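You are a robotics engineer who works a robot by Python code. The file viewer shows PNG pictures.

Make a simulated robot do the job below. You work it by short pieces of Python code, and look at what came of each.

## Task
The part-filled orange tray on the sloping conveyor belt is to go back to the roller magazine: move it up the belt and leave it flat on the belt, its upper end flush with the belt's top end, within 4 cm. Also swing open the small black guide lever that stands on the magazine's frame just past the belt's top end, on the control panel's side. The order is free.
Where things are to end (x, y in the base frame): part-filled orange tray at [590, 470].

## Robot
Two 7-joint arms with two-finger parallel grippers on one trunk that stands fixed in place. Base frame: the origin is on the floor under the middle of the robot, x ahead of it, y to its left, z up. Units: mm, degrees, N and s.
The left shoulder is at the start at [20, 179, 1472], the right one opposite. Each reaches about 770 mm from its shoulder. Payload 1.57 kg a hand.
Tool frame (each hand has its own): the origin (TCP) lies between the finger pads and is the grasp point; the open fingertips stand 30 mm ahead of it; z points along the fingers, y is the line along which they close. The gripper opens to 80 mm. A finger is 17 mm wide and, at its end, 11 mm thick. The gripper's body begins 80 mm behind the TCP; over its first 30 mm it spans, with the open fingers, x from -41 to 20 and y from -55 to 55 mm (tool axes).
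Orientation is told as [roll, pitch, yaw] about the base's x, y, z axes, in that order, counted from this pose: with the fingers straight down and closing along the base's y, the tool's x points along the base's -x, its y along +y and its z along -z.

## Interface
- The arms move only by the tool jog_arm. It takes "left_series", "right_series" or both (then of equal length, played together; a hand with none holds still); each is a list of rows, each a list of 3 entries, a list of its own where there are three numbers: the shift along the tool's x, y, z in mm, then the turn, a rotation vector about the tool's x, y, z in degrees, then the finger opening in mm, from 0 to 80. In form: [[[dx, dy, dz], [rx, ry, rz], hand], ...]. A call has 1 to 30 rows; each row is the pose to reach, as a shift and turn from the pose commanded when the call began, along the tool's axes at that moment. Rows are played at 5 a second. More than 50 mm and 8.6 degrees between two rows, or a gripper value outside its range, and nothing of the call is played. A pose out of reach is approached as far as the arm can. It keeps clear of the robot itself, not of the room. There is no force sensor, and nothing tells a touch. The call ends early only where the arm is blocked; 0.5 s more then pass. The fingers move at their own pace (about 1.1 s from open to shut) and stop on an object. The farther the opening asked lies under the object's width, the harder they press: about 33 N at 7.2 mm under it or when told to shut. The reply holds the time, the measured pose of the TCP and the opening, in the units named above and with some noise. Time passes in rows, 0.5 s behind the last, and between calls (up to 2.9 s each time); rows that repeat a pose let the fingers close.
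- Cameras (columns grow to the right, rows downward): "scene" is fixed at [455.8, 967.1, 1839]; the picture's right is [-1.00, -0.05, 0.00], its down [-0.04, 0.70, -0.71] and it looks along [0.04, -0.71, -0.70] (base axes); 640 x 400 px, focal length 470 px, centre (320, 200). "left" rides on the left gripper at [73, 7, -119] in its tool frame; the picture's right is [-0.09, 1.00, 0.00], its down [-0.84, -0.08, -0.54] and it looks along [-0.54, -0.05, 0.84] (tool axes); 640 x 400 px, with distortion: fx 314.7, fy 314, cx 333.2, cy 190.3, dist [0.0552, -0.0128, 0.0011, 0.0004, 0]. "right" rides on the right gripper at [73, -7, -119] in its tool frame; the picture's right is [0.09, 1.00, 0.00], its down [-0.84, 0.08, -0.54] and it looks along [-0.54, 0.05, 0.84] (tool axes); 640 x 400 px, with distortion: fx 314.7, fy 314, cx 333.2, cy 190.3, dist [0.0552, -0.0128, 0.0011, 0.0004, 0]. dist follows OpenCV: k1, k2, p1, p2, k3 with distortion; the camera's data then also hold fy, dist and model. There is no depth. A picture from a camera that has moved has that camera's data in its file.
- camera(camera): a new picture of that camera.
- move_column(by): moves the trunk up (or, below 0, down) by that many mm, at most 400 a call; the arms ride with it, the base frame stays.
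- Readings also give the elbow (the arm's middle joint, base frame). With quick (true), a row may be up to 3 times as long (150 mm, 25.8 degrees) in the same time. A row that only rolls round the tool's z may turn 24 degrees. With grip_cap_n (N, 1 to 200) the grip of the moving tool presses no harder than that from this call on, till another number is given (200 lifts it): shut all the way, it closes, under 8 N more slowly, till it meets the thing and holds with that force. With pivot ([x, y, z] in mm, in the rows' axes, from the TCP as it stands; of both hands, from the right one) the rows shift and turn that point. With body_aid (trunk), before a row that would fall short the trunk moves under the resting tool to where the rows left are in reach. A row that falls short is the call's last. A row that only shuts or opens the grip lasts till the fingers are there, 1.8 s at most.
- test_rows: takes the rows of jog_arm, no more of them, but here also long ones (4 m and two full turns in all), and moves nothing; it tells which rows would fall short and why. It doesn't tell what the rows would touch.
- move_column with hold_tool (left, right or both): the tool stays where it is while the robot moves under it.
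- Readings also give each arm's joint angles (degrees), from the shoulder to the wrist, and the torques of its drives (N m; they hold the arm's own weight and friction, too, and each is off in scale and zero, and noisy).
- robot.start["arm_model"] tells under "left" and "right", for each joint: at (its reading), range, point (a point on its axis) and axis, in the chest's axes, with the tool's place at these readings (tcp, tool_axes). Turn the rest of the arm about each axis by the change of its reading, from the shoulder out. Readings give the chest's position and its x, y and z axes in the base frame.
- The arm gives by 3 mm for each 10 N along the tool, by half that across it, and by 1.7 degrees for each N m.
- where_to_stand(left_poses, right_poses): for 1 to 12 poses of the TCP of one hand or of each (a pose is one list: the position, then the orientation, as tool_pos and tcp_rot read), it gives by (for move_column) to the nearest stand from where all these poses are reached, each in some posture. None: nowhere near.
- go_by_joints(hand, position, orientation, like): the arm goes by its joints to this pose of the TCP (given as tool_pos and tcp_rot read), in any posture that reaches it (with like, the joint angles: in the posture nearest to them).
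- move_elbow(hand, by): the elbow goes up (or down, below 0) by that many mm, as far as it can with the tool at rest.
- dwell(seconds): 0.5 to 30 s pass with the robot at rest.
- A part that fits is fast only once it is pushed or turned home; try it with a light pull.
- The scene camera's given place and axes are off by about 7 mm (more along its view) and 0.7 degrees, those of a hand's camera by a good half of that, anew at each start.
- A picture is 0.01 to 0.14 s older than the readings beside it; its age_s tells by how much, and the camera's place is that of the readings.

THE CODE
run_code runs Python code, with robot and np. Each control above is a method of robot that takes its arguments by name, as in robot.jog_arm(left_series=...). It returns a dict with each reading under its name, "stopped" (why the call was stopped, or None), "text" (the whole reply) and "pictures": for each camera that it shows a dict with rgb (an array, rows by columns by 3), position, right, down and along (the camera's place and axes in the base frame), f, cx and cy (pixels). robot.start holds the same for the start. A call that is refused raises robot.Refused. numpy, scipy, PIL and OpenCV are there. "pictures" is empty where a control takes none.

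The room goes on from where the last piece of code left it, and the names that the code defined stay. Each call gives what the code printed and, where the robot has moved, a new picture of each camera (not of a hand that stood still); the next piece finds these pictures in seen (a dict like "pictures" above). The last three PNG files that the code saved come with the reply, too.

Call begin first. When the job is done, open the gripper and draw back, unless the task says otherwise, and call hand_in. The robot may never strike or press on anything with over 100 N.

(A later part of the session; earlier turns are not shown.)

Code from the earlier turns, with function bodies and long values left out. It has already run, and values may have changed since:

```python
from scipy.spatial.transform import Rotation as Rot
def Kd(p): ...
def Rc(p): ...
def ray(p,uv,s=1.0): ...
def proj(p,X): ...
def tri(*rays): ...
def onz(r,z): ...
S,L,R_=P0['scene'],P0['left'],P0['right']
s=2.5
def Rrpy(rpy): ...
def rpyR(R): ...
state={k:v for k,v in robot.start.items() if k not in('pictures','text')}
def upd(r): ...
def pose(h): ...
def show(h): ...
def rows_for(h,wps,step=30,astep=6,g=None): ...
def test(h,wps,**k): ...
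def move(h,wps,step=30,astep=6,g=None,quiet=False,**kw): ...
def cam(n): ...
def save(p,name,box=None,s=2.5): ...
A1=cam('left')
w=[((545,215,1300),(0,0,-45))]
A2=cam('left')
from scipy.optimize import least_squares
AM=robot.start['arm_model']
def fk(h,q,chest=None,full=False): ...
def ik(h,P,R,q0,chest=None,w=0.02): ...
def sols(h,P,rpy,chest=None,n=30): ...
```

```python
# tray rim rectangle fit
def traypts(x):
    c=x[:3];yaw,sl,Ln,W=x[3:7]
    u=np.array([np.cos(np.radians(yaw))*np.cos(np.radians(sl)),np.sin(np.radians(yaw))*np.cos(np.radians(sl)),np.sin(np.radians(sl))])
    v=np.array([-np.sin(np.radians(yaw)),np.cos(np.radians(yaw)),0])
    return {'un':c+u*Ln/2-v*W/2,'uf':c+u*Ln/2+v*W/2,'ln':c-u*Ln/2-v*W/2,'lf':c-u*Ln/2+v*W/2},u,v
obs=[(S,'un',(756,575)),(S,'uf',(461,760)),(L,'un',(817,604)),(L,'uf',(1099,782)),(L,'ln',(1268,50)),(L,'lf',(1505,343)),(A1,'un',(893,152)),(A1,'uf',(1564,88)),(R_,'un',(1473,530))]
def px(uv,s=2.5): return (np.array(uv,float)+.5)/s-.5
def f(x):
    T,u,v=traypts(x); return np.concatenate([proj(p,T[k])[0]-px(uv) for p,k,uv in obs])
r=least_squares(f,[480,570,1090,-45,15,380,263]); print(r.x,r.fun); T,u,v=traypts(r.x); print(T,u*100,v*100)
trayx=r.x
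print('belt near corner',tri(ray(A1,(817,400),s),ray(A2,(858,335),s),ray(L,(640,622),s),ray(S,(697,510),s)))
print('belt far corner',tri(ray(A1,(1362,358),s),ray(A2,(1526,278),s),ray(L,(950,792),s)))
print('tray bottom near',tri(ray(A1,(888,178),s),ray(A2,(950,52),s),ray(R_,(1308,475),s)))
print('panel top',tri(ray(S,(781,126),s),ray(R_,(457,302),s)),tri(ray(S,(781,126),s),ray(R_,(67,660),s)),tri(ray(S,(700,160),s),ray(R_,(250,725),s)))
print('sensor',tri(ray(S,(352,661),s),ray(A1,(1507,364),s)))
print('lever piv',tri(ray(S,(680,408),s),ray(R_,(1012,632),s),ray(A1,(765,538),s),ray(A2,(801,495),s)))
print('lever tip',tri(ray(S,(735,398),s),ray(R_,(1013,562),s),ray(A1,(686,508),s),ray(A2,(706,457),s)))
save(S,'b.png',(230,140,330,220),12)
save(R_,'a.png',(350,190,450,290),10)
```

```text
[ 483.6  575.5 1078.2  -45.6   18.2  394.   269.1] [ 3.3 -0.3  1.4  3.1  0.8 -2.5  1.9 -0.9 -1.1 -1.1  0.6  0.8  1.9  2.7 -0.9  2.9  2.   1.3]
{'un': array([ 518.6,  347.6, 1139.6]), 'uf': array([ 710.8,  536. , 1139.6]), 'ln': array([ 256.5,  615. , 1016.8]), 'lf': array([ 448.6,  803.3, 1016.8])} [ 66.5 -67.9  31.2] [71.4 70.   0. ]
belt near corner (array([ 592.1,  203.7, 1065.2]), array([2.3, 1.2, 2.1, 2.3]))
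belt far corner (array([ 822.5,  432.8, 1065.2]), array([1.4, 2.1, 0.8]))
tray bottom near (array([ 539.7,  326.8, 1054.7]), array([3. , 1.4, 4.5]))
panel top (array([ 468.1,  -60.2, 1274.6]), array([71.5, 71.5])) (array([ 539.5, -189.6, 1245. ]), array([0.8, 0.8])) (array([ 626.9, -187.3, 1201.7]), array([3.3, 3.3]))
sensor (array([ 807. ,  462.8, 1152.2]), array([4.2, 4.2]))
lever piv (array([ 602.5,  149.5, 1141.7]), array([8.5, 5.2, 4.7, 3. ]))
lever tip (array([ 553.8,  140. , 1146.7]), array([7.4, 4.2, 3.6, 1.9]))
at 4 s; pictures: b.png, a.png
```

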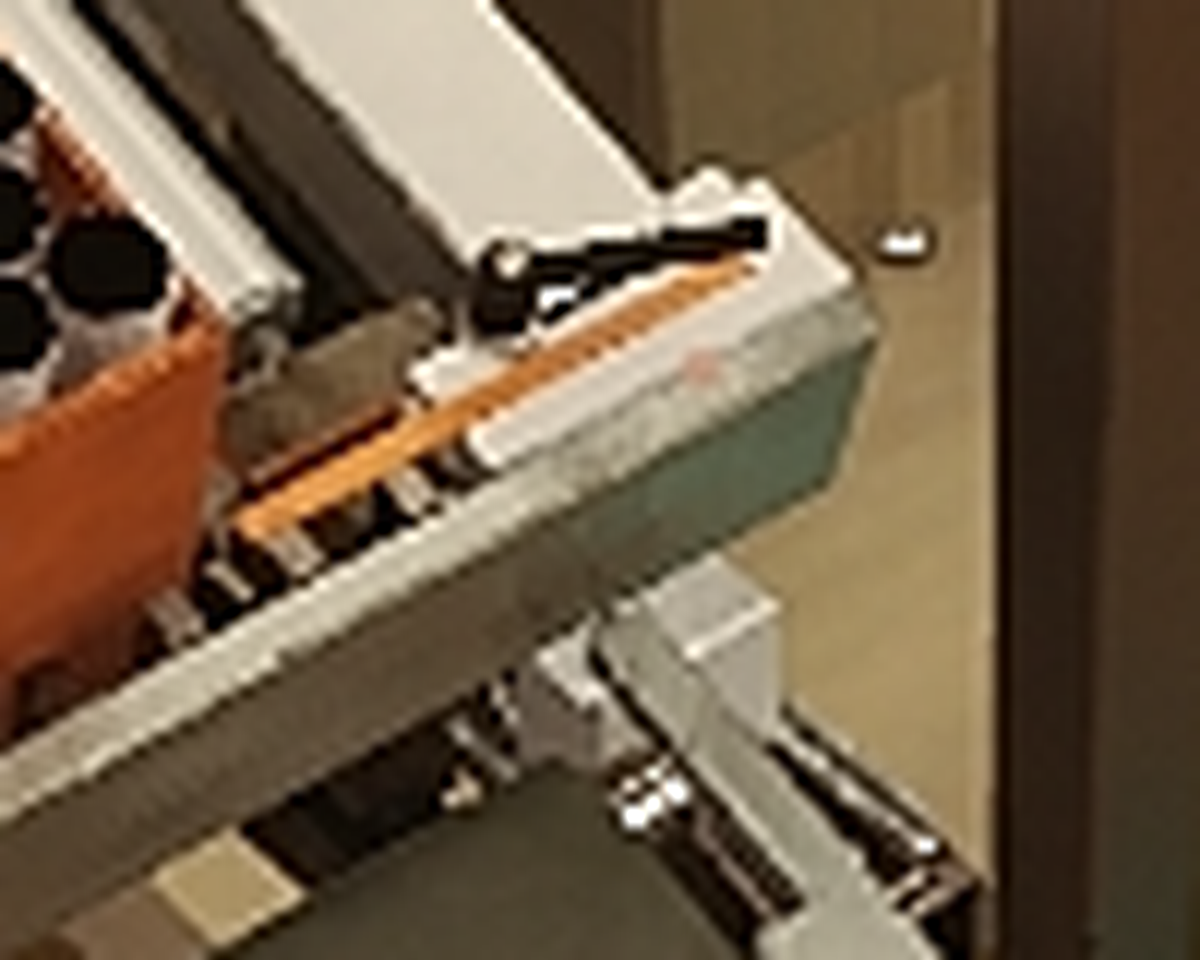

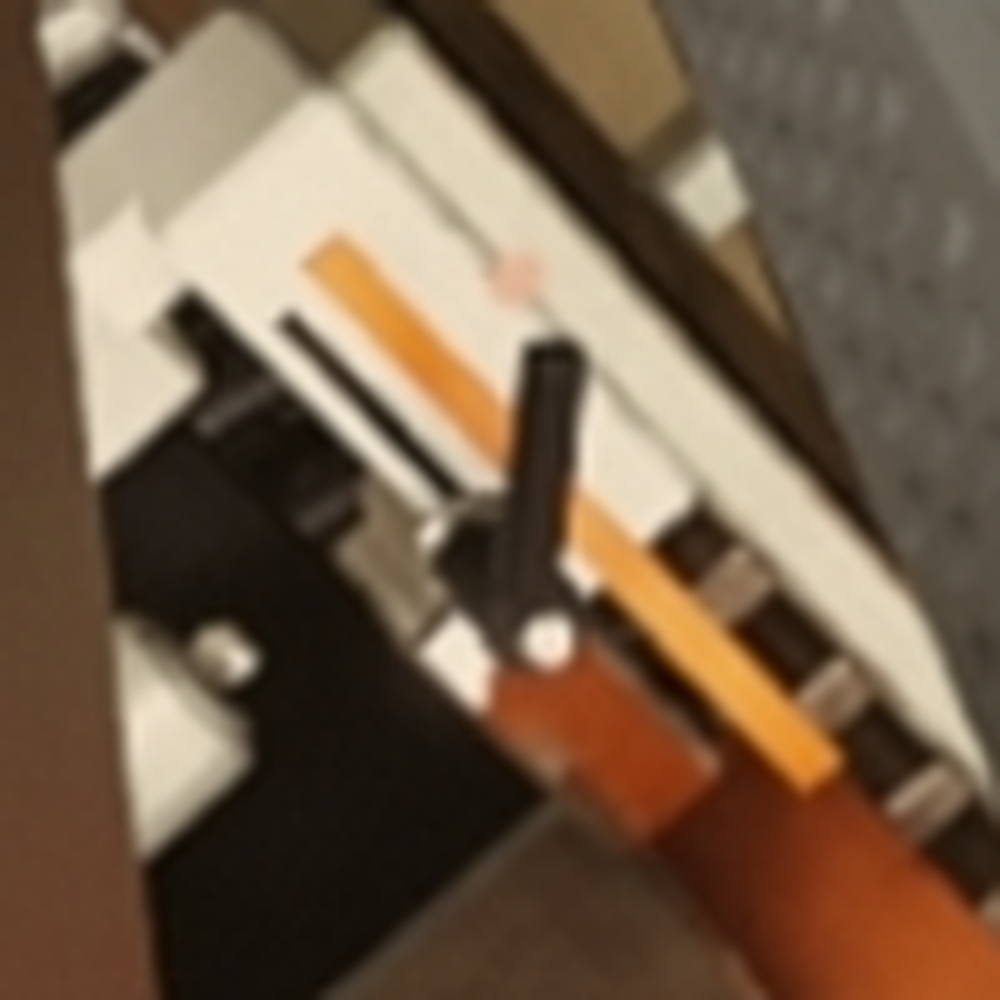

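```python
w=[((480,340,1390),(0,0,-40)),((280,400,1390),(0,0,0))]
test('left',w)
w2=[((310,-100,1340),(0,0,0))]
test('right',w2)
U=np.array([np.cos(np.radians(-45.3))*np.cos(np.radians(18)),np.sin(np.radians(-45.3))*np.cos(np.radians(18)),np.sin(np.radians(18))])
V=np.array([np.sin(np.radians(45.3)),np.cos(np.radians(45.3)),0]); N=np.cross(U,V); print(N*100)
def Rwall(t,flip):
    z=V*np.sin(np.radians(t))-N*np.cos(np.radians(t)); y=U*flip; return np.array([np.cross(y,z),y,z]).T
like=np.array([97,9.5,-106,28,106.5,-89,-27.])
for cz in (1400,1350,1300):
  for t in (25,35,45):
    for flip in (1,-1):
      out=[]
      for d in (0,130):
        P=T['un']+V*120+U*d-N*5
        q,e=ik('left',P,Rwall(t,flip),like,(0,0,cz)); out+= [q,round(e,1)]
      print(cz,t,flip,*out)
for cz in (1400,1350,1300):
  for yaw in (-90,-45,0):
    print(cz,yaw,*ik('left',np.array([570,143,1160.]),Rrpy((0,0,yaw)),like,(0,0,cz)))
```

```text
11 every row is in reach
6 every row is in reach
[-21.7  22.   95.1]
1400 25 1 [  85.9   46.2 -104.7   44.5   94.8  -45.6 -130.9] 0.0 [  86.3   19.4 -106.5   11.6  104.2  -48.7 -138.5] 17.2
1400 25 -1 [  88.1   45.7 -110.3   44.4   99.1  -44.    48.7] 0.1 [  86.3   19.4 -106.6   11.5  104.4  -48.7   41.4] 17.3
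1400 35 1 [  92.9   48.9 -120.8   59.    77.8  -34.9 -104. ] 0.0 [  85.6   17.5 -110.    12.3   96.6  -44.1 -129.1] 1.3
1400 35 -1 [ 81.9  51.4 -98.4  58.9  67.2 -42.5  72.1] 0.1 [  85.5   16.9 -111.4   11.1   98.7  -44.    50. ] 1.3
1400 45 1 [  96.8   48.  -131.5   67.3   51.5  -33.1  -72. ] 0.0 [  91.8   24.5 -126.2   37.6   76.1  -37.2  -92.5] 0.0
1400 45 -1 [ 70.1  53.2 -82.3  67.3  40.  -46.9  87.4] 0.1 [  86.1   27.  -106.3   37.5   61.5  -42.9   84. ] 0.1
1350 25 1 [  92.5   48.2 -105.3   48.2   93.6  -51.3 -129.5] 0.0 [  91.4   19.5 -105.7   11.6  102.9  -54.2 -138.8] 15.6
1350 25 -1 [  94.2   47.8 -109.3   48.2   96.5  -50.    50.3] 0.0 [  91.5   19.4 -106.9   11.5  104.2  -54.1   41.1] 15.6
1350 35 1 [  98.6   51.5 -118.2   62.6   78.3  -41.7 -106.8] 0.0 [  92.3   21.1 -110.8   20.2   94.   -49.  -125.3] 0.1
1350 35 -1 [ 88.8  53.5 -99.6  62.6  69.6 -48.1  70.5] 0.1 [  92.5   20.7 -112.5   19.4   96.1  -48.8   54.1] 0.1
1350 45 1 [ 103.2   51.  -129.5   71.5   56.8  -38.4  -80. ] 0.0 [  97.7   26.8 -124.2   42.1   76.7  -42.2  -95.2] 0.0
1350 45 -1 [ 78.4  55.8 -86.3  71.5  45.2 -51.4  85.1] 0.1 [  91.7   29.3 -105.5   42.    63.1  -48.1   81.7] 0.1
1300 25 1 [  98.4   48.5 -104.8   48.8   93.5  -57.4 -130. ] 0.0 [  96.4   19.5 -105.4   11.6  102.   -58.8 -138.9] 17.0
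1300 25 -1 [  99.9   48.2 -108.4   48.7   96.   -56.2   49.9] 0.0 [  96.6   19.4 -107.3   11.5  103.9  -58.6   41. ] 17.0
1300 35 1 [ 103.5   52.6 -115.2   63.8   79.7  -48.4 -110.4] 0.0 [  96.8   19.5 -110.    16.5   95.7  -54.3 -129.3] 0.2
1300 35 -1 [  95.7   54.1 -100.7   63.8   72.7  -53.5   67.9] 0.0 [  95.3   15.2 -111.     7.2  100.6  -54.8   44.7] 0.1
1300 45 1 [ 108.3   53.  -126.    73.5   61.6  -44.   -87.9] 0.0 [ 102.5   27.6 -121.7   42.7   78.7  -47.1 -100. ] 0.0
1300 45 -1 [ 86.6  57.1 -89.4  73.5  50.4 -55.7  81.8] 0.0 [  97.7   29.4 -107.1   42.6   67.9  -51.8   78. ] 0.1
1400 -90 [  91.3   12.  -105.7   34.1  103.5  -82.4  -69. ] 0.010762957687617763
1400 -45 [  91.7   11.9 -107.2   34.1  105.   -82.   -24.1] 0.006748647582899619
1400 0 [  92.2   11.7 -109.2   34.1  106.9  -81.4   20.7] 0.022955444172717412
1350 -90 [  96.2   12.3 -104.7   34.6  104.5  -87.5  -68.8] 0.010393442080827573
1350 -45 [  96.7   12.2 -106.4   34.6  106.1  -87.   -24. ] 0.006407384183338469
1350 0 [  97.3   12.  -108.5   34.5  108.   -86.4   20.8] 0.02203790812264356
1300 -90 [ 100.7   10.3 -103.9   30.   105.6  -93.2  -71.1] 0.01743515098703313
1300 -45 [ 101.1   10.1 -105.5   30.   107.1  -92.8  -26.2] 0.0017925672012380812
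1300 0 [ 101.5   10.  -107.4   29.9  108.9  -92.3   18.6] 0.020581342208069477
at 4 s; pictures: scene
```

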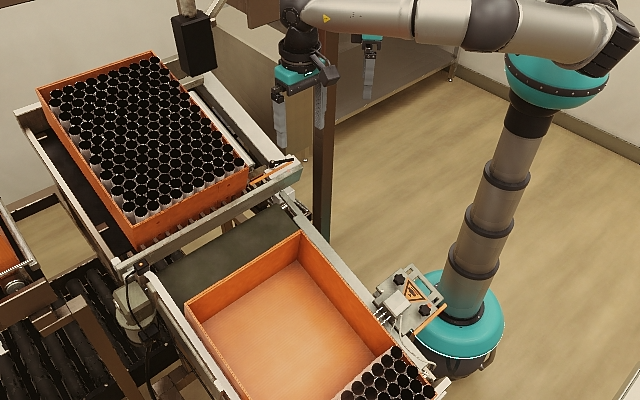

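```python
move('left',w); move('right',w2)
q,e=ik('left',np.array([330,400,1390.]),Rrpy((0,0,-20)),np.array([100,60,-100,100,106,-89,0.]))
print(q,e,fk('left',q,full=True)[2])
try:
    r=upd(robot.go_by_joints(hand='left',position=[330,400,1390],orientation=[0,0,-20],like=[float(x) for x in q])); print(r['text'])
except robot.Refused as ex: print('refused',ex)
```

```text
left t 6.2 pos [279.9, 402.3, 1387.4] rot [-0.1, -0.5, -0.2] gap 80.1 stopped None
   q [-20.4, 89.4, 46.8, 111.2, 99.6, -114.2, 22.8] tau [5.28, 10.19, 4.72, -0.12, 0.14, 0.06, -0.07] elbow [42.1, 472.9, 1480.0] chest [1.1, 0.2, 1470.9]
right t 7.9 pos [309.1, -99.2, 1341.1] rot [0.1, -0.1, 0.0] gap 80.1 stopped None
   q [106.6, 43.9, -91.5, 124.9, -74.6, 91.2, -99.0] tau [10.64, -0.54, 4.43, -1.53, 0.07, 0.13, 0.03] elbow [240.0, -360.4, 1534.8] chest [1.0, 0.2, 1470.8]
[ 114.1   81.3  -91.6  100.8   98.1 -111.1    0.9] 0.0031053423824083074 [[  21.   113.4 1470.8]
 [  21.   179.4 1470.8]
 [  33.1  265.7 1476.3]
 [  87.1  463.  1499.5]
 [ 170.8  461.  1534.2]
 [ 330.   400.1 1600. ]
 [ 330.   400.  1545. ]]
time: 12.8
left_tool_pos: [330.0, 399.6, 1389.3]
left_tcp_rot: [-0.1, 0.0, -20.1]
left_finger_gap: 80.1
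left_joint angles: [-67.5, 99.1, 90.3, 100.2, 98.1, -111.5, 0.8]
left_joint torques: [8.28, 3.59, 5.5, -0.06, 0.14, -0.01, -0.02]
left_elbow: [90.2, 460.6, 1499.3]
right_tool_pos: [309.0, -99.4, 1340.6]
right_tcp_rot: [0.0, 0.0, 0.0]
right_finger_gap: 80.1
right_joint angles: [107.1, 43.7, -91.9, 124.7, -74.2, 91.2, -99.1]
right_joint torques: [11.25, 0.3, 4.77, -1.37, 0.1, 0.1, 0.03]
right_elbow: [240.7, -361.2, 1535.4]
trunk travel left (down, up): [-525.0, 45.0]
chest position: [0.0, -1.0, 1470.3]
chest axes: [[1.0, 0.0, 0.0], [0.0, 1.0, 0.0], [0.0, 0.0, 1.0]]
at 13 s; pictures: scene, right, left
```

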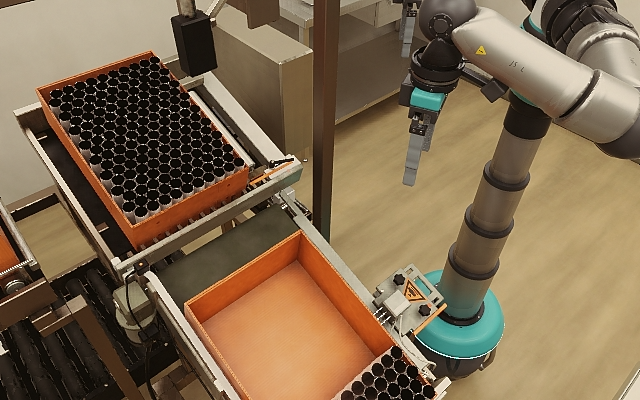

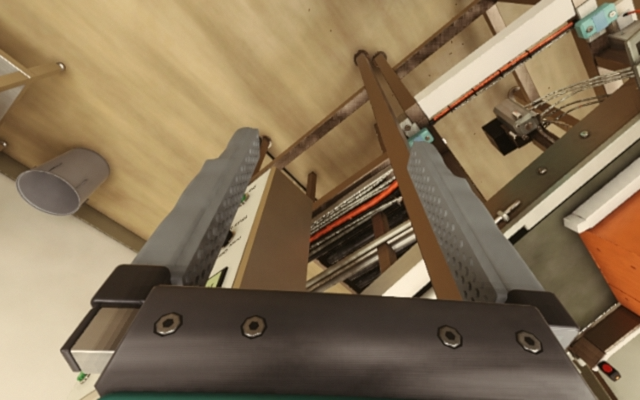

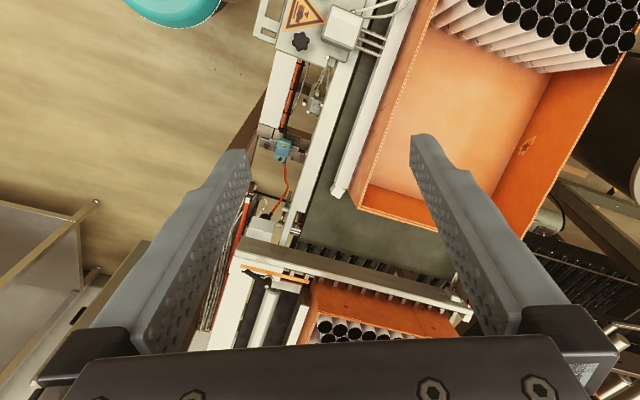

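```python
B0=seen['left']; RB0=seen['right']
q0=np.array(state['left_joint angles'])
for P in [(400,400,1370),(420,350,1370),(450,350,1370)]:
    q,e=ik('left',np.array(P,float),Rrpy((0,0,-20)),np.array([100,60,-90,90,100,-100,0.]))
    print(P,q,e)
    for a in np.linspace(0,1,7):
        p,Rr,pts=fk('left',q0+(q-q0)*a,full=True); print('   ',p,pts[3],pts[5])
```

```text
(400, 400, 1370) [ 105.5   69.5  -89.1   84.3   94.  -105.8   -4.7] 0.001454774173035785
    [ 330.4  398.4 1390.6] [  88.3  461.3 1498.6] [ 330.8  399.2 1600.6]
    [ 310.6  438.9 1386.3] [  59.5  466.8 1497.2] [ 309.8  442.6 1596.3]
    [ 300.5  456.8 1362.5] [  45.8  469.6 1476.4] [ 298.7  476.7 1571.6]
    [ 312.2  448.1 1334.5] [  56.1  468.  1452.4] [ 310.8  486.  1541. ]
    [ 342.   422.3 1321.2] [  86.4  461.8 1443.4] [ 343.6  467.4 1526.3]
    [ 375.9  399.2 1332.6] [ 122.1  452.2 1460.9] [ 379.7  431.9 1540. ]
    [ 400.  400. 1370.] [ 143.6  441.1 1504.9] [ 400.   400.1 1580. ]
(420, 350, 1370) [ 105.    63.5  -89.5   85.8   95.8 -104.3    3.1] 0.000892283113495624
    [ 330.4  398.4 1390.6] [  88.3  461.3 1498.6] [ 330.8  399.2 1600.6]
    [ 308.   438.9 1382. ] [  56.4  467.6 1493.1] [ 307.1  446.3 1591.8]
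    [ 299.7  450.5 1351.9] [  44.1  469.7 1466.2] [ 297.4  479.3 1559.9]
    [ 317.8  429.7 1320.4] [  60.9  466.1 1437.7] [ 316.6  480.4 1524.2]
    [ 354.7  389.4 1309.1] [ 100.9  456.4 1429.5] [ 358.5  447.5 1510.9]
    [ 393.   354.3 1326. ] [ 145.1  442.2 1454.4] [ 399.8  395.4 1531.8]
    [ 420.  350. 1370.] [ 170.1  426.1 1510.7] [ 420.   350.1 1580. ]
(450, 350, 1370) [ 104.6   57.6  -90.5   76.2   94.9 -103.4   -0.9] 0.003774062042244451
    [ 330.4  398.4 1390.6] [  88.3  461.3 1498.6] [ 330.8  399.2 1600.6]
    [ 306.2  446.6 1377.8] [  53.3  468.2 1489.1] [ 304.9  458.5 1587.4]
    [ 298.9  460.1 1339.7] [  42.4  469.6 1456.1] [ 295.6  498.7 1546.1]
    [ 323.2  435.  1301.3] [  65.6  463.4 1423.4] [ 321.9  499.4 1501.2]
    [ 369.1  388.2 1289. ] [ 114.6  449.7 1416.1] [ 375.5  459.8 1486.2]
    [ 416.2  349.9 1311.7] [ 166.5  430.5 1448. ] [ 426.5  399.8 1515.5]
    [ 450.  350. 1370.] [ 194.2  408.9 1515.5] [ 450.   350.1 1580. ]
at 13 s; pictures: none, as the robot has not moved
```

```python
for P in [(400,430,1340),(420,400,1320),(400,400,1370)]:
    q,e=ik('left',np.array(P,float),Rrpy((0,0,-20)),np.array([95,60,-80,90,95,-100,0.]))
    print(P,q,e, min(fk('left',q0+(q-q0)*a)[0][2] for a in np.linspace(0,1,21)))
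P=(420,400,1320)
q,e=ik('left',np.array(P,float),Rrpy((0,0,-20)),np.array([95,60,-80,90,95,-100,0.]))
try:
    r=upd(robot.go_by_joints(hand='left',position=list(P),orientation=[0,0,-20],like=[float(x) for x in q])); show('left')
except robot.Refused as ex: print('refused',ex)
```

```text
(400, 430, 1340) [  95.6   71.5  -81.6   81.    89.6 -103.8  -10.4] 0.002750324627887845 1308.1952846313704
(420, 400, 1320) [  93.3   67.6  -82.8   81.5   89.7 -100.4   -6. ] 0.0019309686299386238 1286.5254144906962
(400, 400, 1370) [  98.8   69.3  -80.1   84.3   91.4 -108.3   -4.5] 0.001734428748739493 1323.970849620149
left t 18.4 pos [420.6, 401.0, 1320.9] rot [-0.1, -0.1, -19.8] gap 80.1 stopped None
   q [85.1, 67.1, -72.6, 81.8, 86.3, -102.5, -5.8] tau [11.01, 0.71, 5.7, 0.82, 0.03, 0.06, -0.03] elbow [160.4, 432.2, 1477.1] chest [0.6, 0.4, 1477.5]
at 18 s; pictures: scene, left
```

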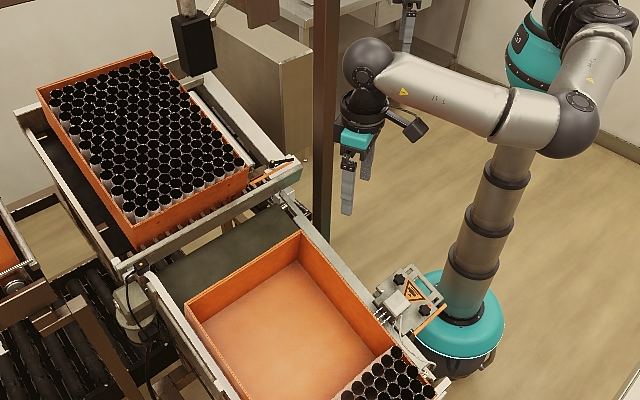

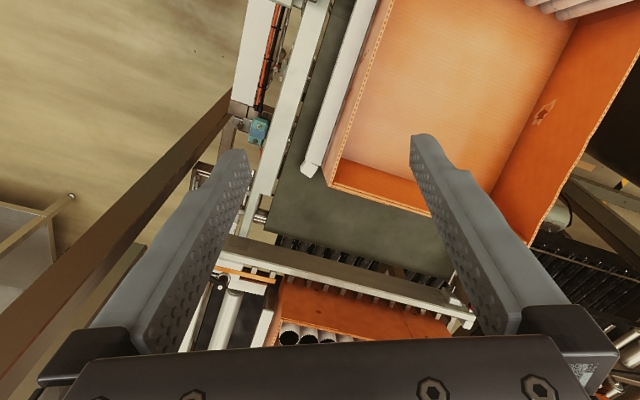

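```python
B1=seen['left']
r=upd(robot.move_column(by=-80,hold_tool='both')); show('left'); show('right')
w=[((500,260,1300),(0,0,-30)),((560,185,1250),(0,0,-30))]
r=test('left',w)
if 'every row' in r['text']:
    move('left',w); A3=cam('left'); save(A3,'a.png')
```

```text
left t 20.3 pos [420.5, 400.9, 1321.4] rot [-0.1, -0.2, -19.9] gap 80.1 stopped None
   q [95.2, 63.0, -70.1, 76.0, 86.3, -114.3, -7.3] tau [11.11, -0.25, 5.05, 1.08, 0.08, 0.12, 0.0] elbow [174.0, 427.1, 1422.1] chest [-0.4, 0.2, 1397.5]
right t 20.3 pos [309.6, -98.6, 1339.3] rot [0.0, 0.0, 0.0] gap 80.1 stopped None
   q [114.7, 42.0, -86.4, 118.1, -64.1, 98.6, -101.3] tau [10.01, -0.42, 4.3, -1.84, -0.09, -0.01, 0.1] elbow [233.6, -350.2, 1496.2] chest [-0.4, 0.2, 1397.5]
10 every row is in reach
left t 22.7 pos [558.0, 182.7, 1248.0] rot [0.0, 0.3, -30.0] gap 80.1 stopped None
   q [95.0, 20.4, -84.1, 41.9, 87.4, -98.7, -8.4] tau [17.39, 0.48, 3.82, 0.85, -0.03, 0.17, -0.01] elbow [298.8, 257.5, 1416.4] chest [-0.9, -0.5, 1390.9]
at 23 s; pictures: scene, left, a.png
```

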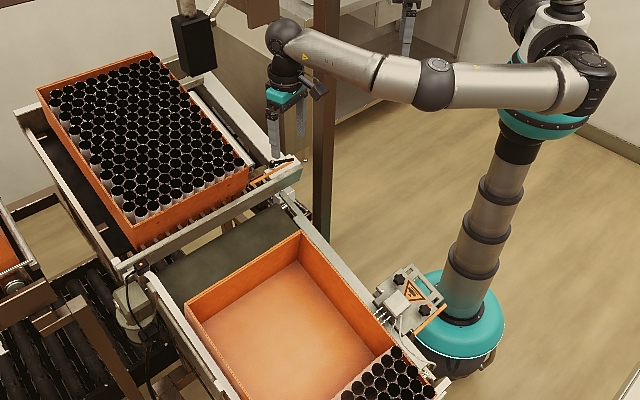

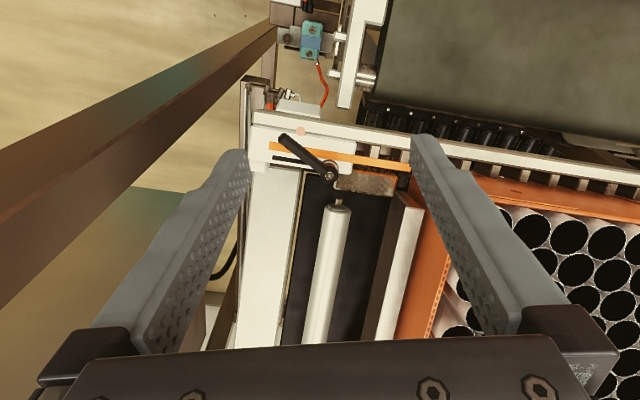

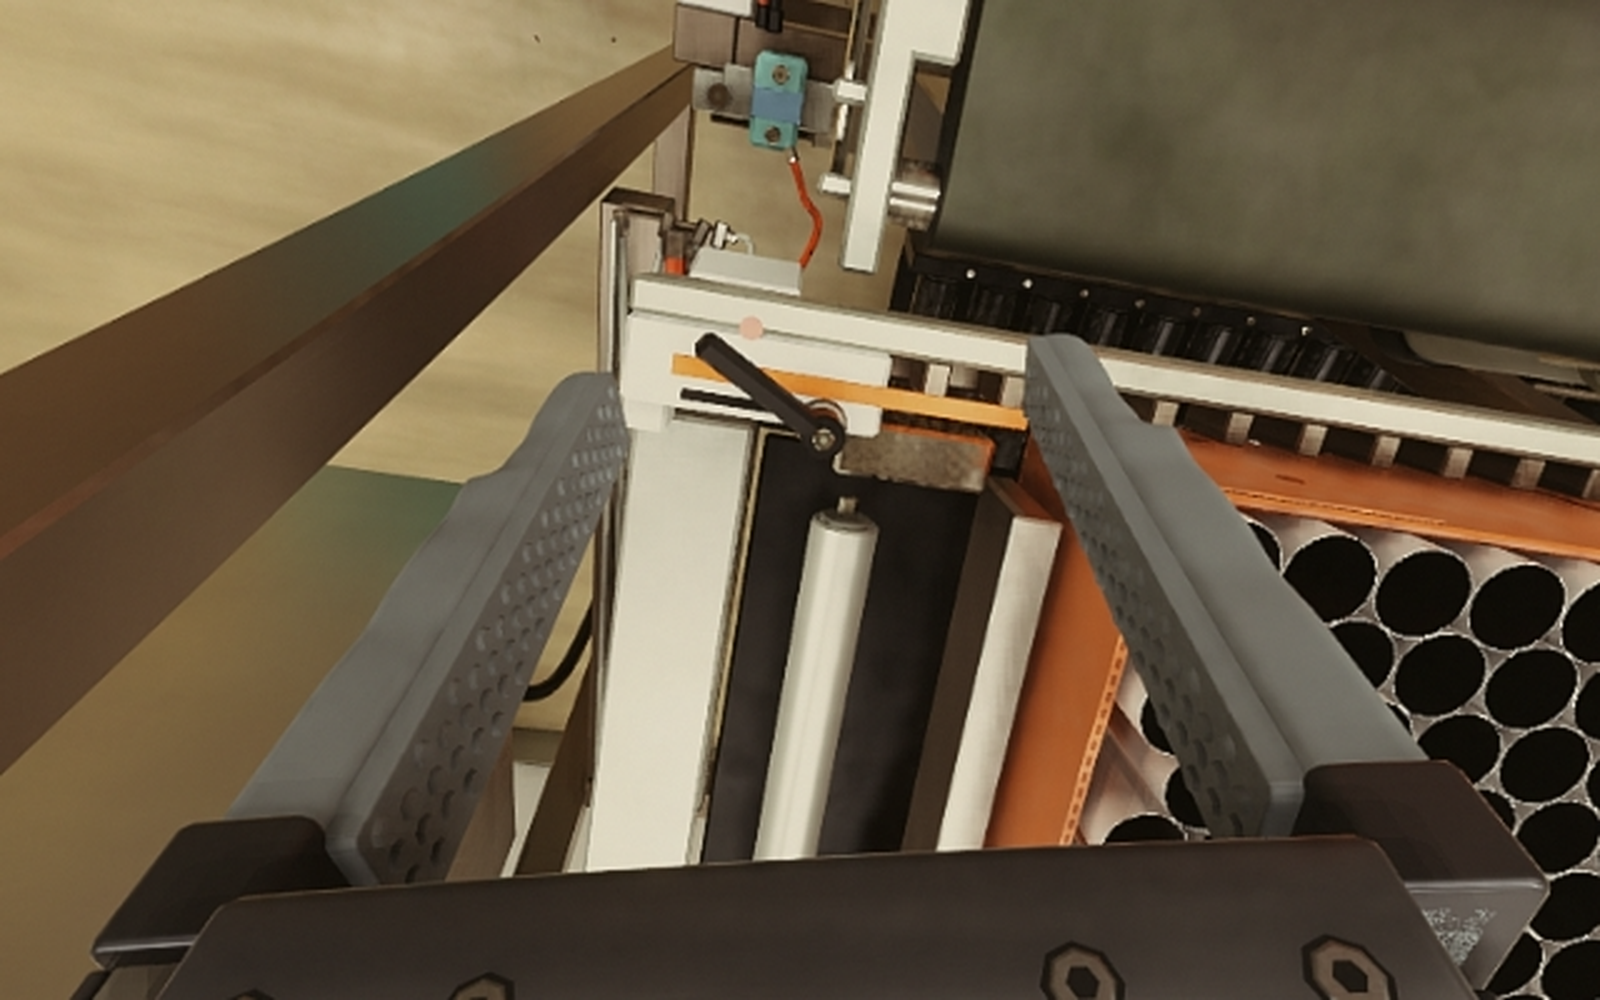

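```python
move('left',[((565,175,1230),(0,0,-75))]); robot.dwell(seconds=0.5); A4=cam('left'); 
move('left',[((565,175,1230),(0,0,5))]); robot.dwell(seconds=0.5); A5=cam('left')
def crop(p,X,name,half=(70,50),sc=10):
    c=np.round(proj(p,X)[0]).astype(int); box=(c[0]-half[0],c[1]-half[1],c[0]+half[0],c[1]+half[1]); save(p,name,box,sc); print(name,box); return box
bx3=crop(A3,(580,145,1140),'a.png');bx4=crop(A4,(580,145,1140),'b.png');bx5=crop(A5,(580,145,1140),'c.png')
```

```text
left t 24.6 pos [566.2, 176.0, 1229.0] rot [-0.1, 0.2, -75.1] gap 80.1 stopped None
   q [92.8, 17.5, -82.7, 37.6, 85.1, -97.2, -55.2] tau [17.46, 0.1, 3.29, 0.93, 0.04, 0.13, 0.03] elbow [306.3, 241.6, 1409.0] chest [-0.7, -0.6, 1390.9]
left t 28.3 pos [564.2, 176.2, 1229.6] rot [0.0, -0.4, 5.0] gap 80.1 stopped None
   q [93.1, 18.8, -82.6, 40.3, 85.3, -97.3, 26.4] tau [17.18, 0.7, 3.76, 0.89, 0.01, 0.02, 0.03] elbow [305.1, 243.8, 1406.6] chest [0.4, -0.3, 1388.0]
a.png (np.int64(238), np.int64(106), np.int64(378), np.int64(206))
b.png (np.int64(276), np.int64(107), np.int64(416), np.int64(207))
c.png (np.int64(220), np.int64(86), np.int64(360), np.int64(186))
at 29 s; pictures: scene, left, a.png, b.png, c.png
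```

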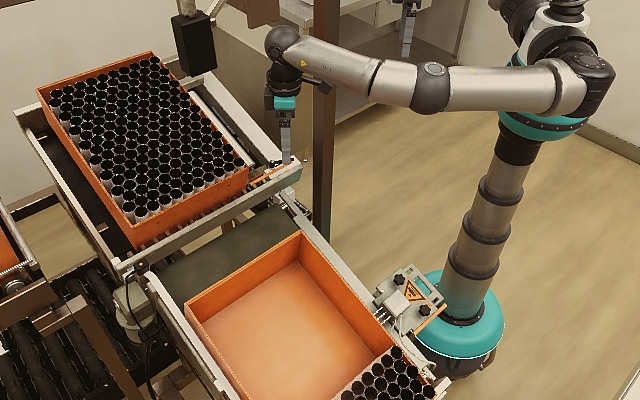

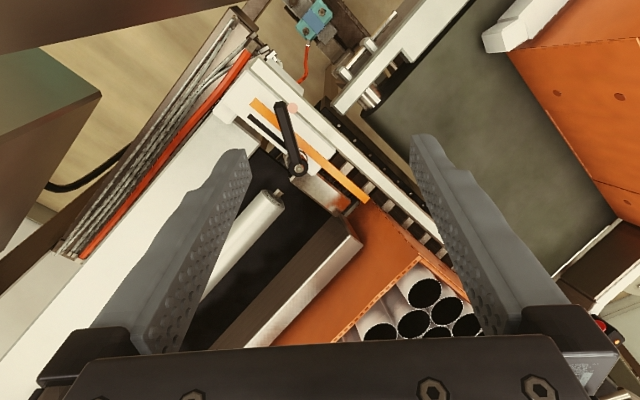

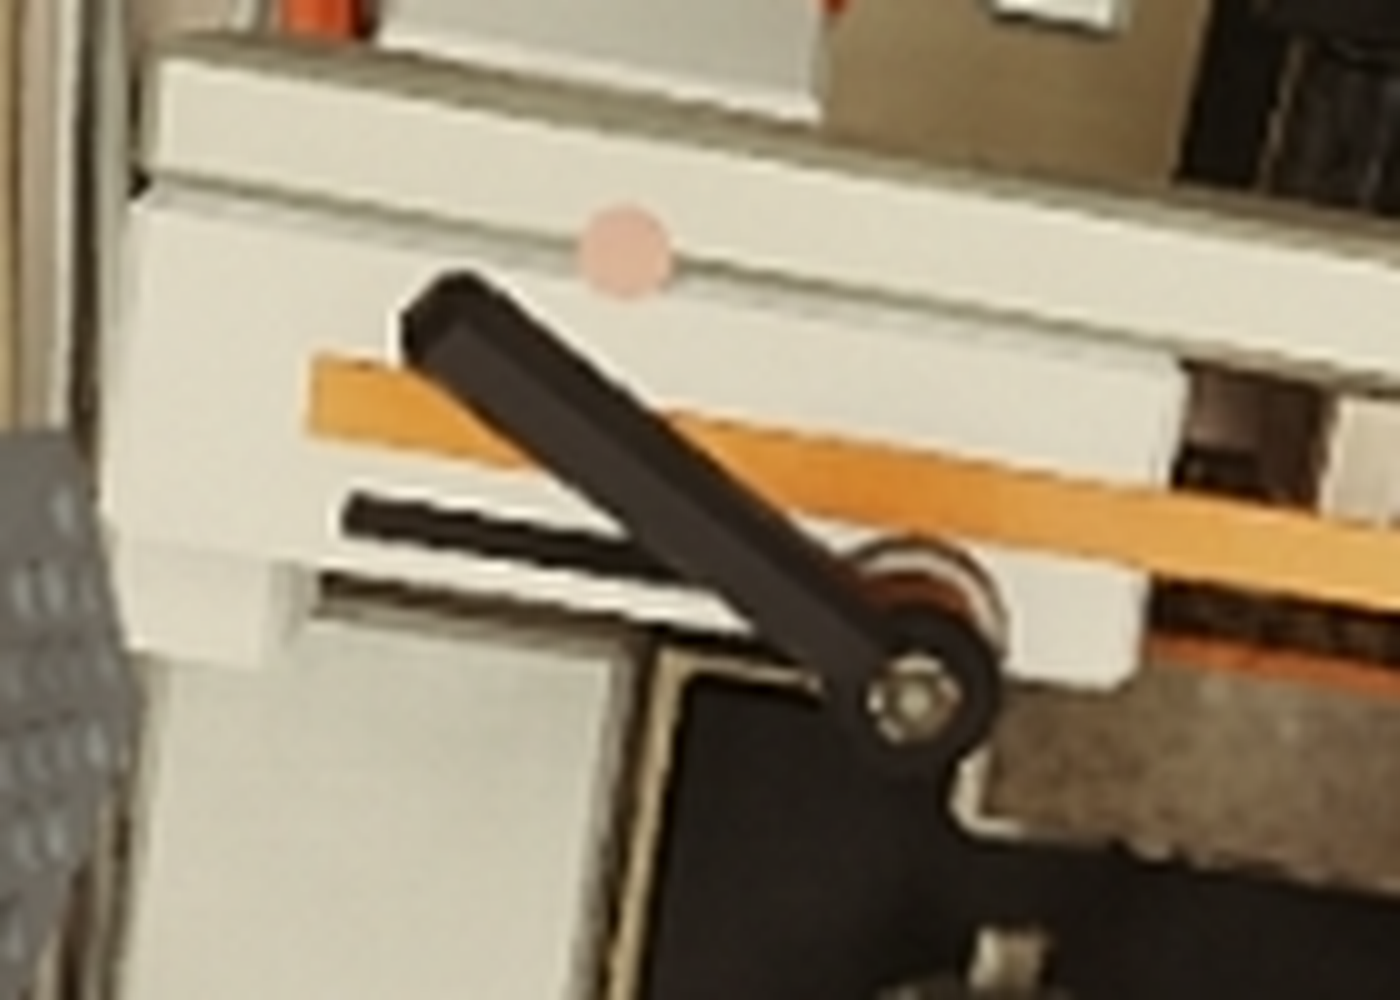

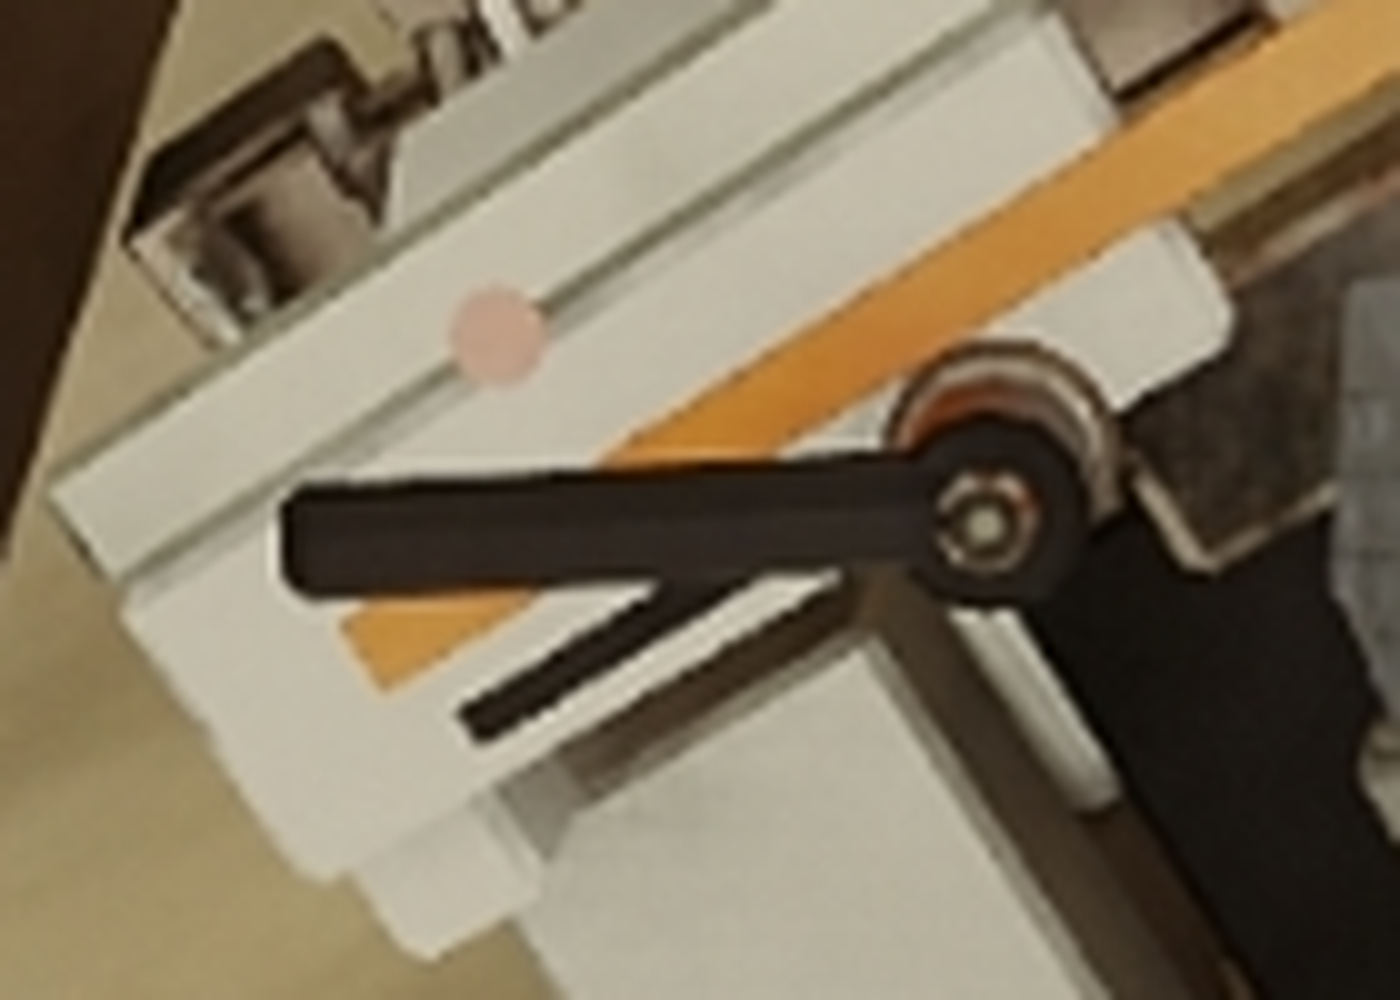

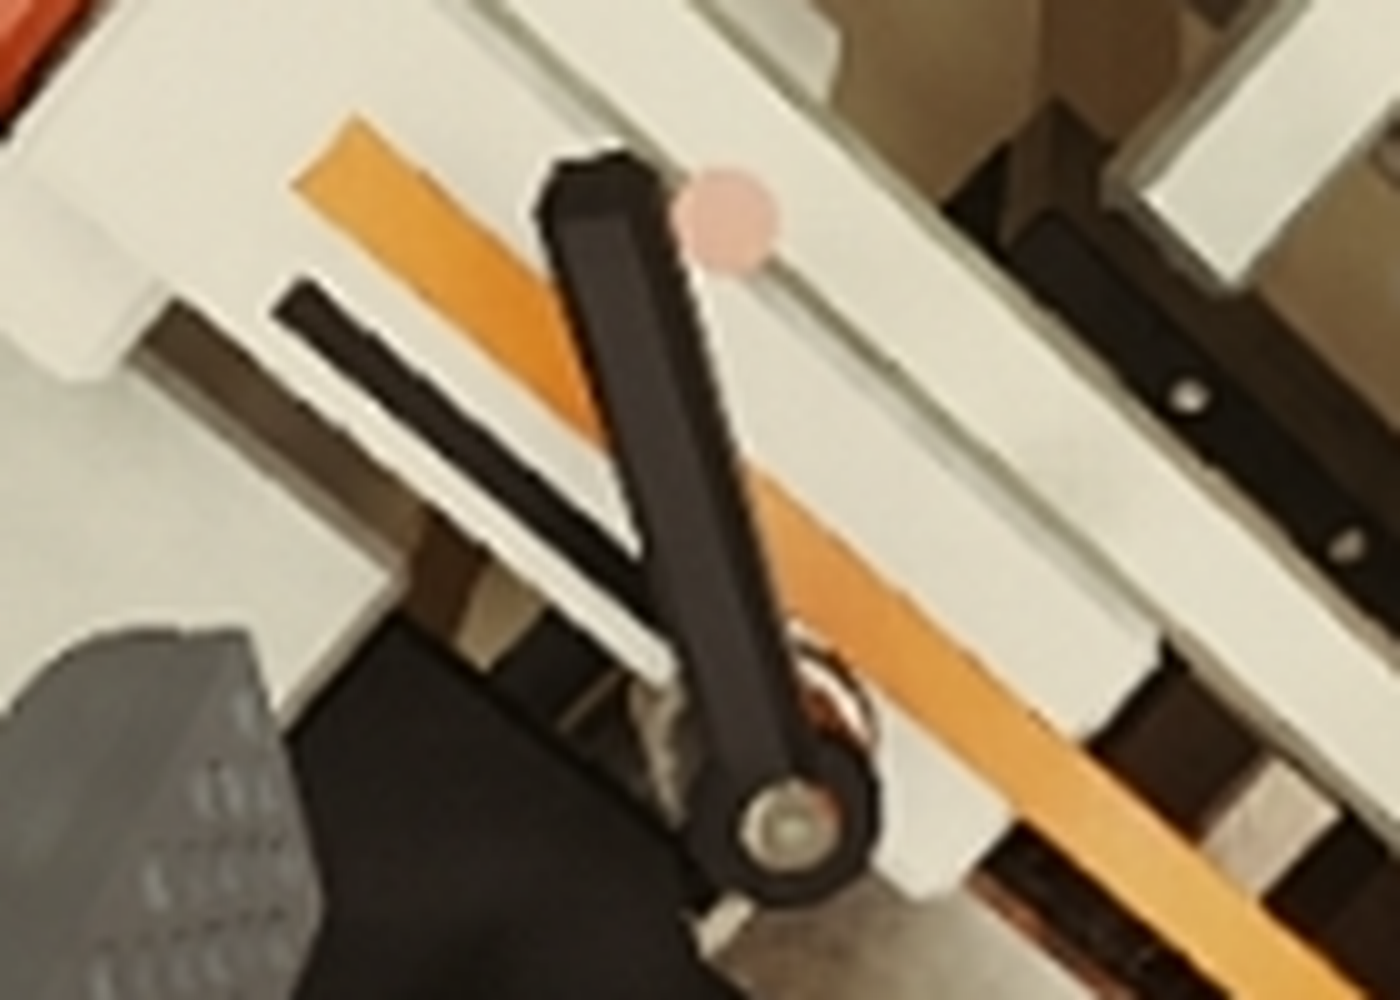

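```python
def cp(box,uv,sc=10): return np.array(box[:2],float)+(np.array(uv,float)+.5)/sc-.5
bx2=(260,150,400,240)
feat={
'hub':[(A3,cp(bx3,(914,700))),(A4,cp(bx4,(985,523))),(A5,cp(bx5,(790,826))),(A2,cp(bx2,(603,487)))],
'dot':[(A3,cp(bx3,(626,250))),(A4,cp(bx4,(497,336))),(A5,cp(bx5,(725,222))),(A2,cp(bx2,(361,226)))],
'or1':[(A3,cp(bx3,(314,355))),(A4,cp(bx4,(338,622))),(A5,cp(bx5,(357,115))),(A2,cp(bx2,(178,343)))],
'or2':[(A3,cp(bx3,(305,433))),(A4,cp(bx4,(385,695))),(A5,cp(bx5,(290,185))),(A2,cp(bx2,(182,398)))],
'slot':[(A3,cp(bx3,(345,512))),(A4,cp(bx4,(468,728))),(A5,cp(bx5,(287,297))),(A2,cp(bx2,(222,438)))],
'tiptop':[(A3,cp(bx3,(440,340))),(A4,cp(bx4,(298,555))),(A5,cp(bx5,(585,220)))],
'tipc':[(A3,cp(bx3,(440,312))),(A4,cp(bx4,(290,545))),(A5,cp(bx5,(600,192))),(A2,cp(bx2,(228,322)))],
'frame':[(A3,cp(bx3,(620,660))),(A4,cp(bx4,(865,648))),(A5,cp(bx5,(397,577))),(A2,cp(bx2,(455,475)))],
'platec':[(A3,cp(bx3,(1135,685))),(A4,cp(bx4,(1238,335))),(A5,cp(bx5,(925,903))),(A2,cp(bx2,(778,435)))],
'barc':[(A3,cp(bx3,(160,58))),(A4,cp(bx4,(55,492))),(A2,cp(bx2,(42,175)))],
}
for k,o in feat.items(): print(k,*tri(*[ray(p,uv) for p,uv in o]))
feat['un']=[(L,px((817,604))),(A1,px((893,152))),(B0,np.array((357.5,207.5))),(B1,np.array((328.5,186)))]
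feat['uf']=[(L,px((1099,782))),(A1,px((1564,88))),(B1,np.array((527,246)))]
feat['full']=[(A1,px((917,540))),(A2,px((1003,487))),(A5,np.array((419,257.5)))]
def corr(p,x):
    R=Rc(p); R2=R@Rot.from_rotvec(np.radians(x[:3])).as_matrix(); q=dict(p)
    q['right'],q['down'],q['along']=R2.T; q['position']=np.array(p['position'])+R@x[3:6]; return q
def f(x):
    out=[x[:3]/0.4,x[3:6]/3]
    for k,o in feat.items():
        if k in('tipc',): continue
        pc=[corr(p,x) for p,uv in o]; X,_=tri(*[ray(p,uv) for p,(_,uv) in zip(pc,o)])
        out+=[(proj(p,X)[0]-uv)/1.0 for p,(_,uv) in zip(pc,o)]
    return np.concatenate(out)
r=least_squares(f,np.zeros(6),diff_step=None,loss='soft_l1'); XC=r.x; print(np.round(XC,2).tolist(),np.std(f(np.zeros(6))),np.std(r.fun))
for k,o in feat.items(): print(k,*tri(*[ray(corr(p,XC),uv) for p,uv in o]))
```

```text
hub [ 598.6  151.7 1151.3] [0.5 0.8 1.7 1.5]
dot [ 564.1  146.7 1121.3] [0.6 1.  2.2 1.4]
or1 [ 555.   122.  1126.4] [0.2 1.  1.8 1.2]
or2 [ 559.5  117.  1128.2] [0.6 0.9 1.7 1.3]
slot [ 566.5  116.1 1130. ] [0.3 0.9 2.1 1.6]
tiptop [ 552.4  143.3 1156.9] [0.3 1.9 2.2]
tipc [ 551.2  143.6 1154.2] [0.3 0.9 2.2 1.2]
frame [ 602.   113.3 1101. ] [0.7 0.8 1.7 1.7]
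platec [ 618.9  159.6 1128.7] [1.4 0.7 1.7 1.2]
barc [ 530.3  125.5 1116.7] [0.4 0.4 0.3]
[-0.4, 0.31, -0.21, 1.17, 0.04, -0.27] 1.2314512321261177 0.6123721753284149
hub [ 600.   153.6 1155.4] [0.7 0.3 0.2 0.3]
dot [ 565.9  148.7 1126.4] [0.9 0.3 0.5 0.4]
or1 [ 557.1  124.4 1131.6] [0.5 0.2 0.1 0.3]
or2 [ 561.5  119.6 1133.3] [0.9 0.4 0.2 0.6]
slot [ 568.4  118.6 1135. ] [0.6 0.3 0.4 0.5]
tiptop [ 554.1  145.  1160.3] [0.5 0.6 0.9]
tipc [ 553.2  145.5 1158.3] [0.6 0.6 0.6 0.4]
frame [ 603.5  116.2 1107. ] [1.  0.6 0.2 0.7]
platec [ 620.   161.6 1133.5] [1.6 0.5 0.8 0.6]
barc [ 533.3  127.8 1122.7] [0.5 0.5 0.2]
un [ 517.4  351.1 1152.5] [0.4 1.9 1.1 2. ]
uf [ 704.2  535.  1149.7] [1.3 0.4 1.7]
full [ 636.6  232.8 1204.4] [0.9 0.7 1.2]
at 29 s; pictures: none, as the robot has not moved
```

```python
C=np.array([599.5,153,1154.]); TIP=np.array([552.6,144.8,1157.])
d=TIP-C; e1=d-N*(d@N); Rl=np.linalg.norm(e1); e1/=Rl; e2=np.cross(N,e1); print(Rl,d@N,e1*100,e2*100)
def LP(r,ang,h): a=np.radians(ang); return C+r*(np.cos(a)*e1+np.sin(a)*e2)+N*h
def Rlev(a):  # tool x along the handle direction at lever angle a
    x=np.cos(np.radians(a))*e1+np.sin(np.radians(a))*e2; z=-N; return np.array([x,np.cross(z,x),z]).T
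print(rpyR(Rlev(0)),rpyR(Rlev(-20)))
# fingertip centre at r=38 along handle, 24 mm on the clockwise side
def tcp_for(ft): return ft+N*30
ft=C+e1*38-e2*25+N*30
w=[(tcp_for(ft)+N*15,Rlev(-10),0)]
print(w[0][0]); r=test('left',w)
if 'every row' in r['text']:
    move('left',w); move('left',[(w[0][0],w[0][1],0)]); robot.dwell(seconds=0.6); A6=cam('left'); save(A6,'a.png',(200,60,480,260),5)
    p,R=pose('left'); print(proj(corr(A6,XC),[p+R@np.array([8.5,y,30]) for y in(-11,0,11)]))
```

```text
46.3613128133131 11.246273792955947 [-95.9 -23.  -16.6] [ 18.2 -94.8  26.1]
[-15.3  -9.6  13.5] [-11.2 -14.2  -6.4]
[ 542.2  184.4 1212.5]
3 every row is in reach
left t 29.8 pos [542.7, 184.2, 1214.7] rot [-13.6, -12.1, 3.7] gap 8.6 stopped None
   q [83.5, 40.8, -75.2, 74.5, 86.4, -81.2, 34.7] tau [14.88, 0.4, 5.71, 0.88, 0.23, 0.32, -0.11] elbow [254.5, 349.7, 1379.5] chest [0.1, 0.9, 1397.0]
left t 30.4 pos [543.0, 183.4, 1211.5] rot [-13.5, -12.1, 3.6] gap 0.1 stopped None
   q [83.2, 40.9, -75.2, 74.5, 86.4, -81.0, 34.6] tau [15.08, 1.42, 5.64, 1.43, 0.1, 0.31, -0.02] elbow [258.5, 351.9, 1377.0] chest [0.4, 0.6, 1397.0]
[[308.5 139.3]
 [329.8 137.6]
 [351.2 135.9]]
at 31 s; pictures: scene, left, a.png
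```

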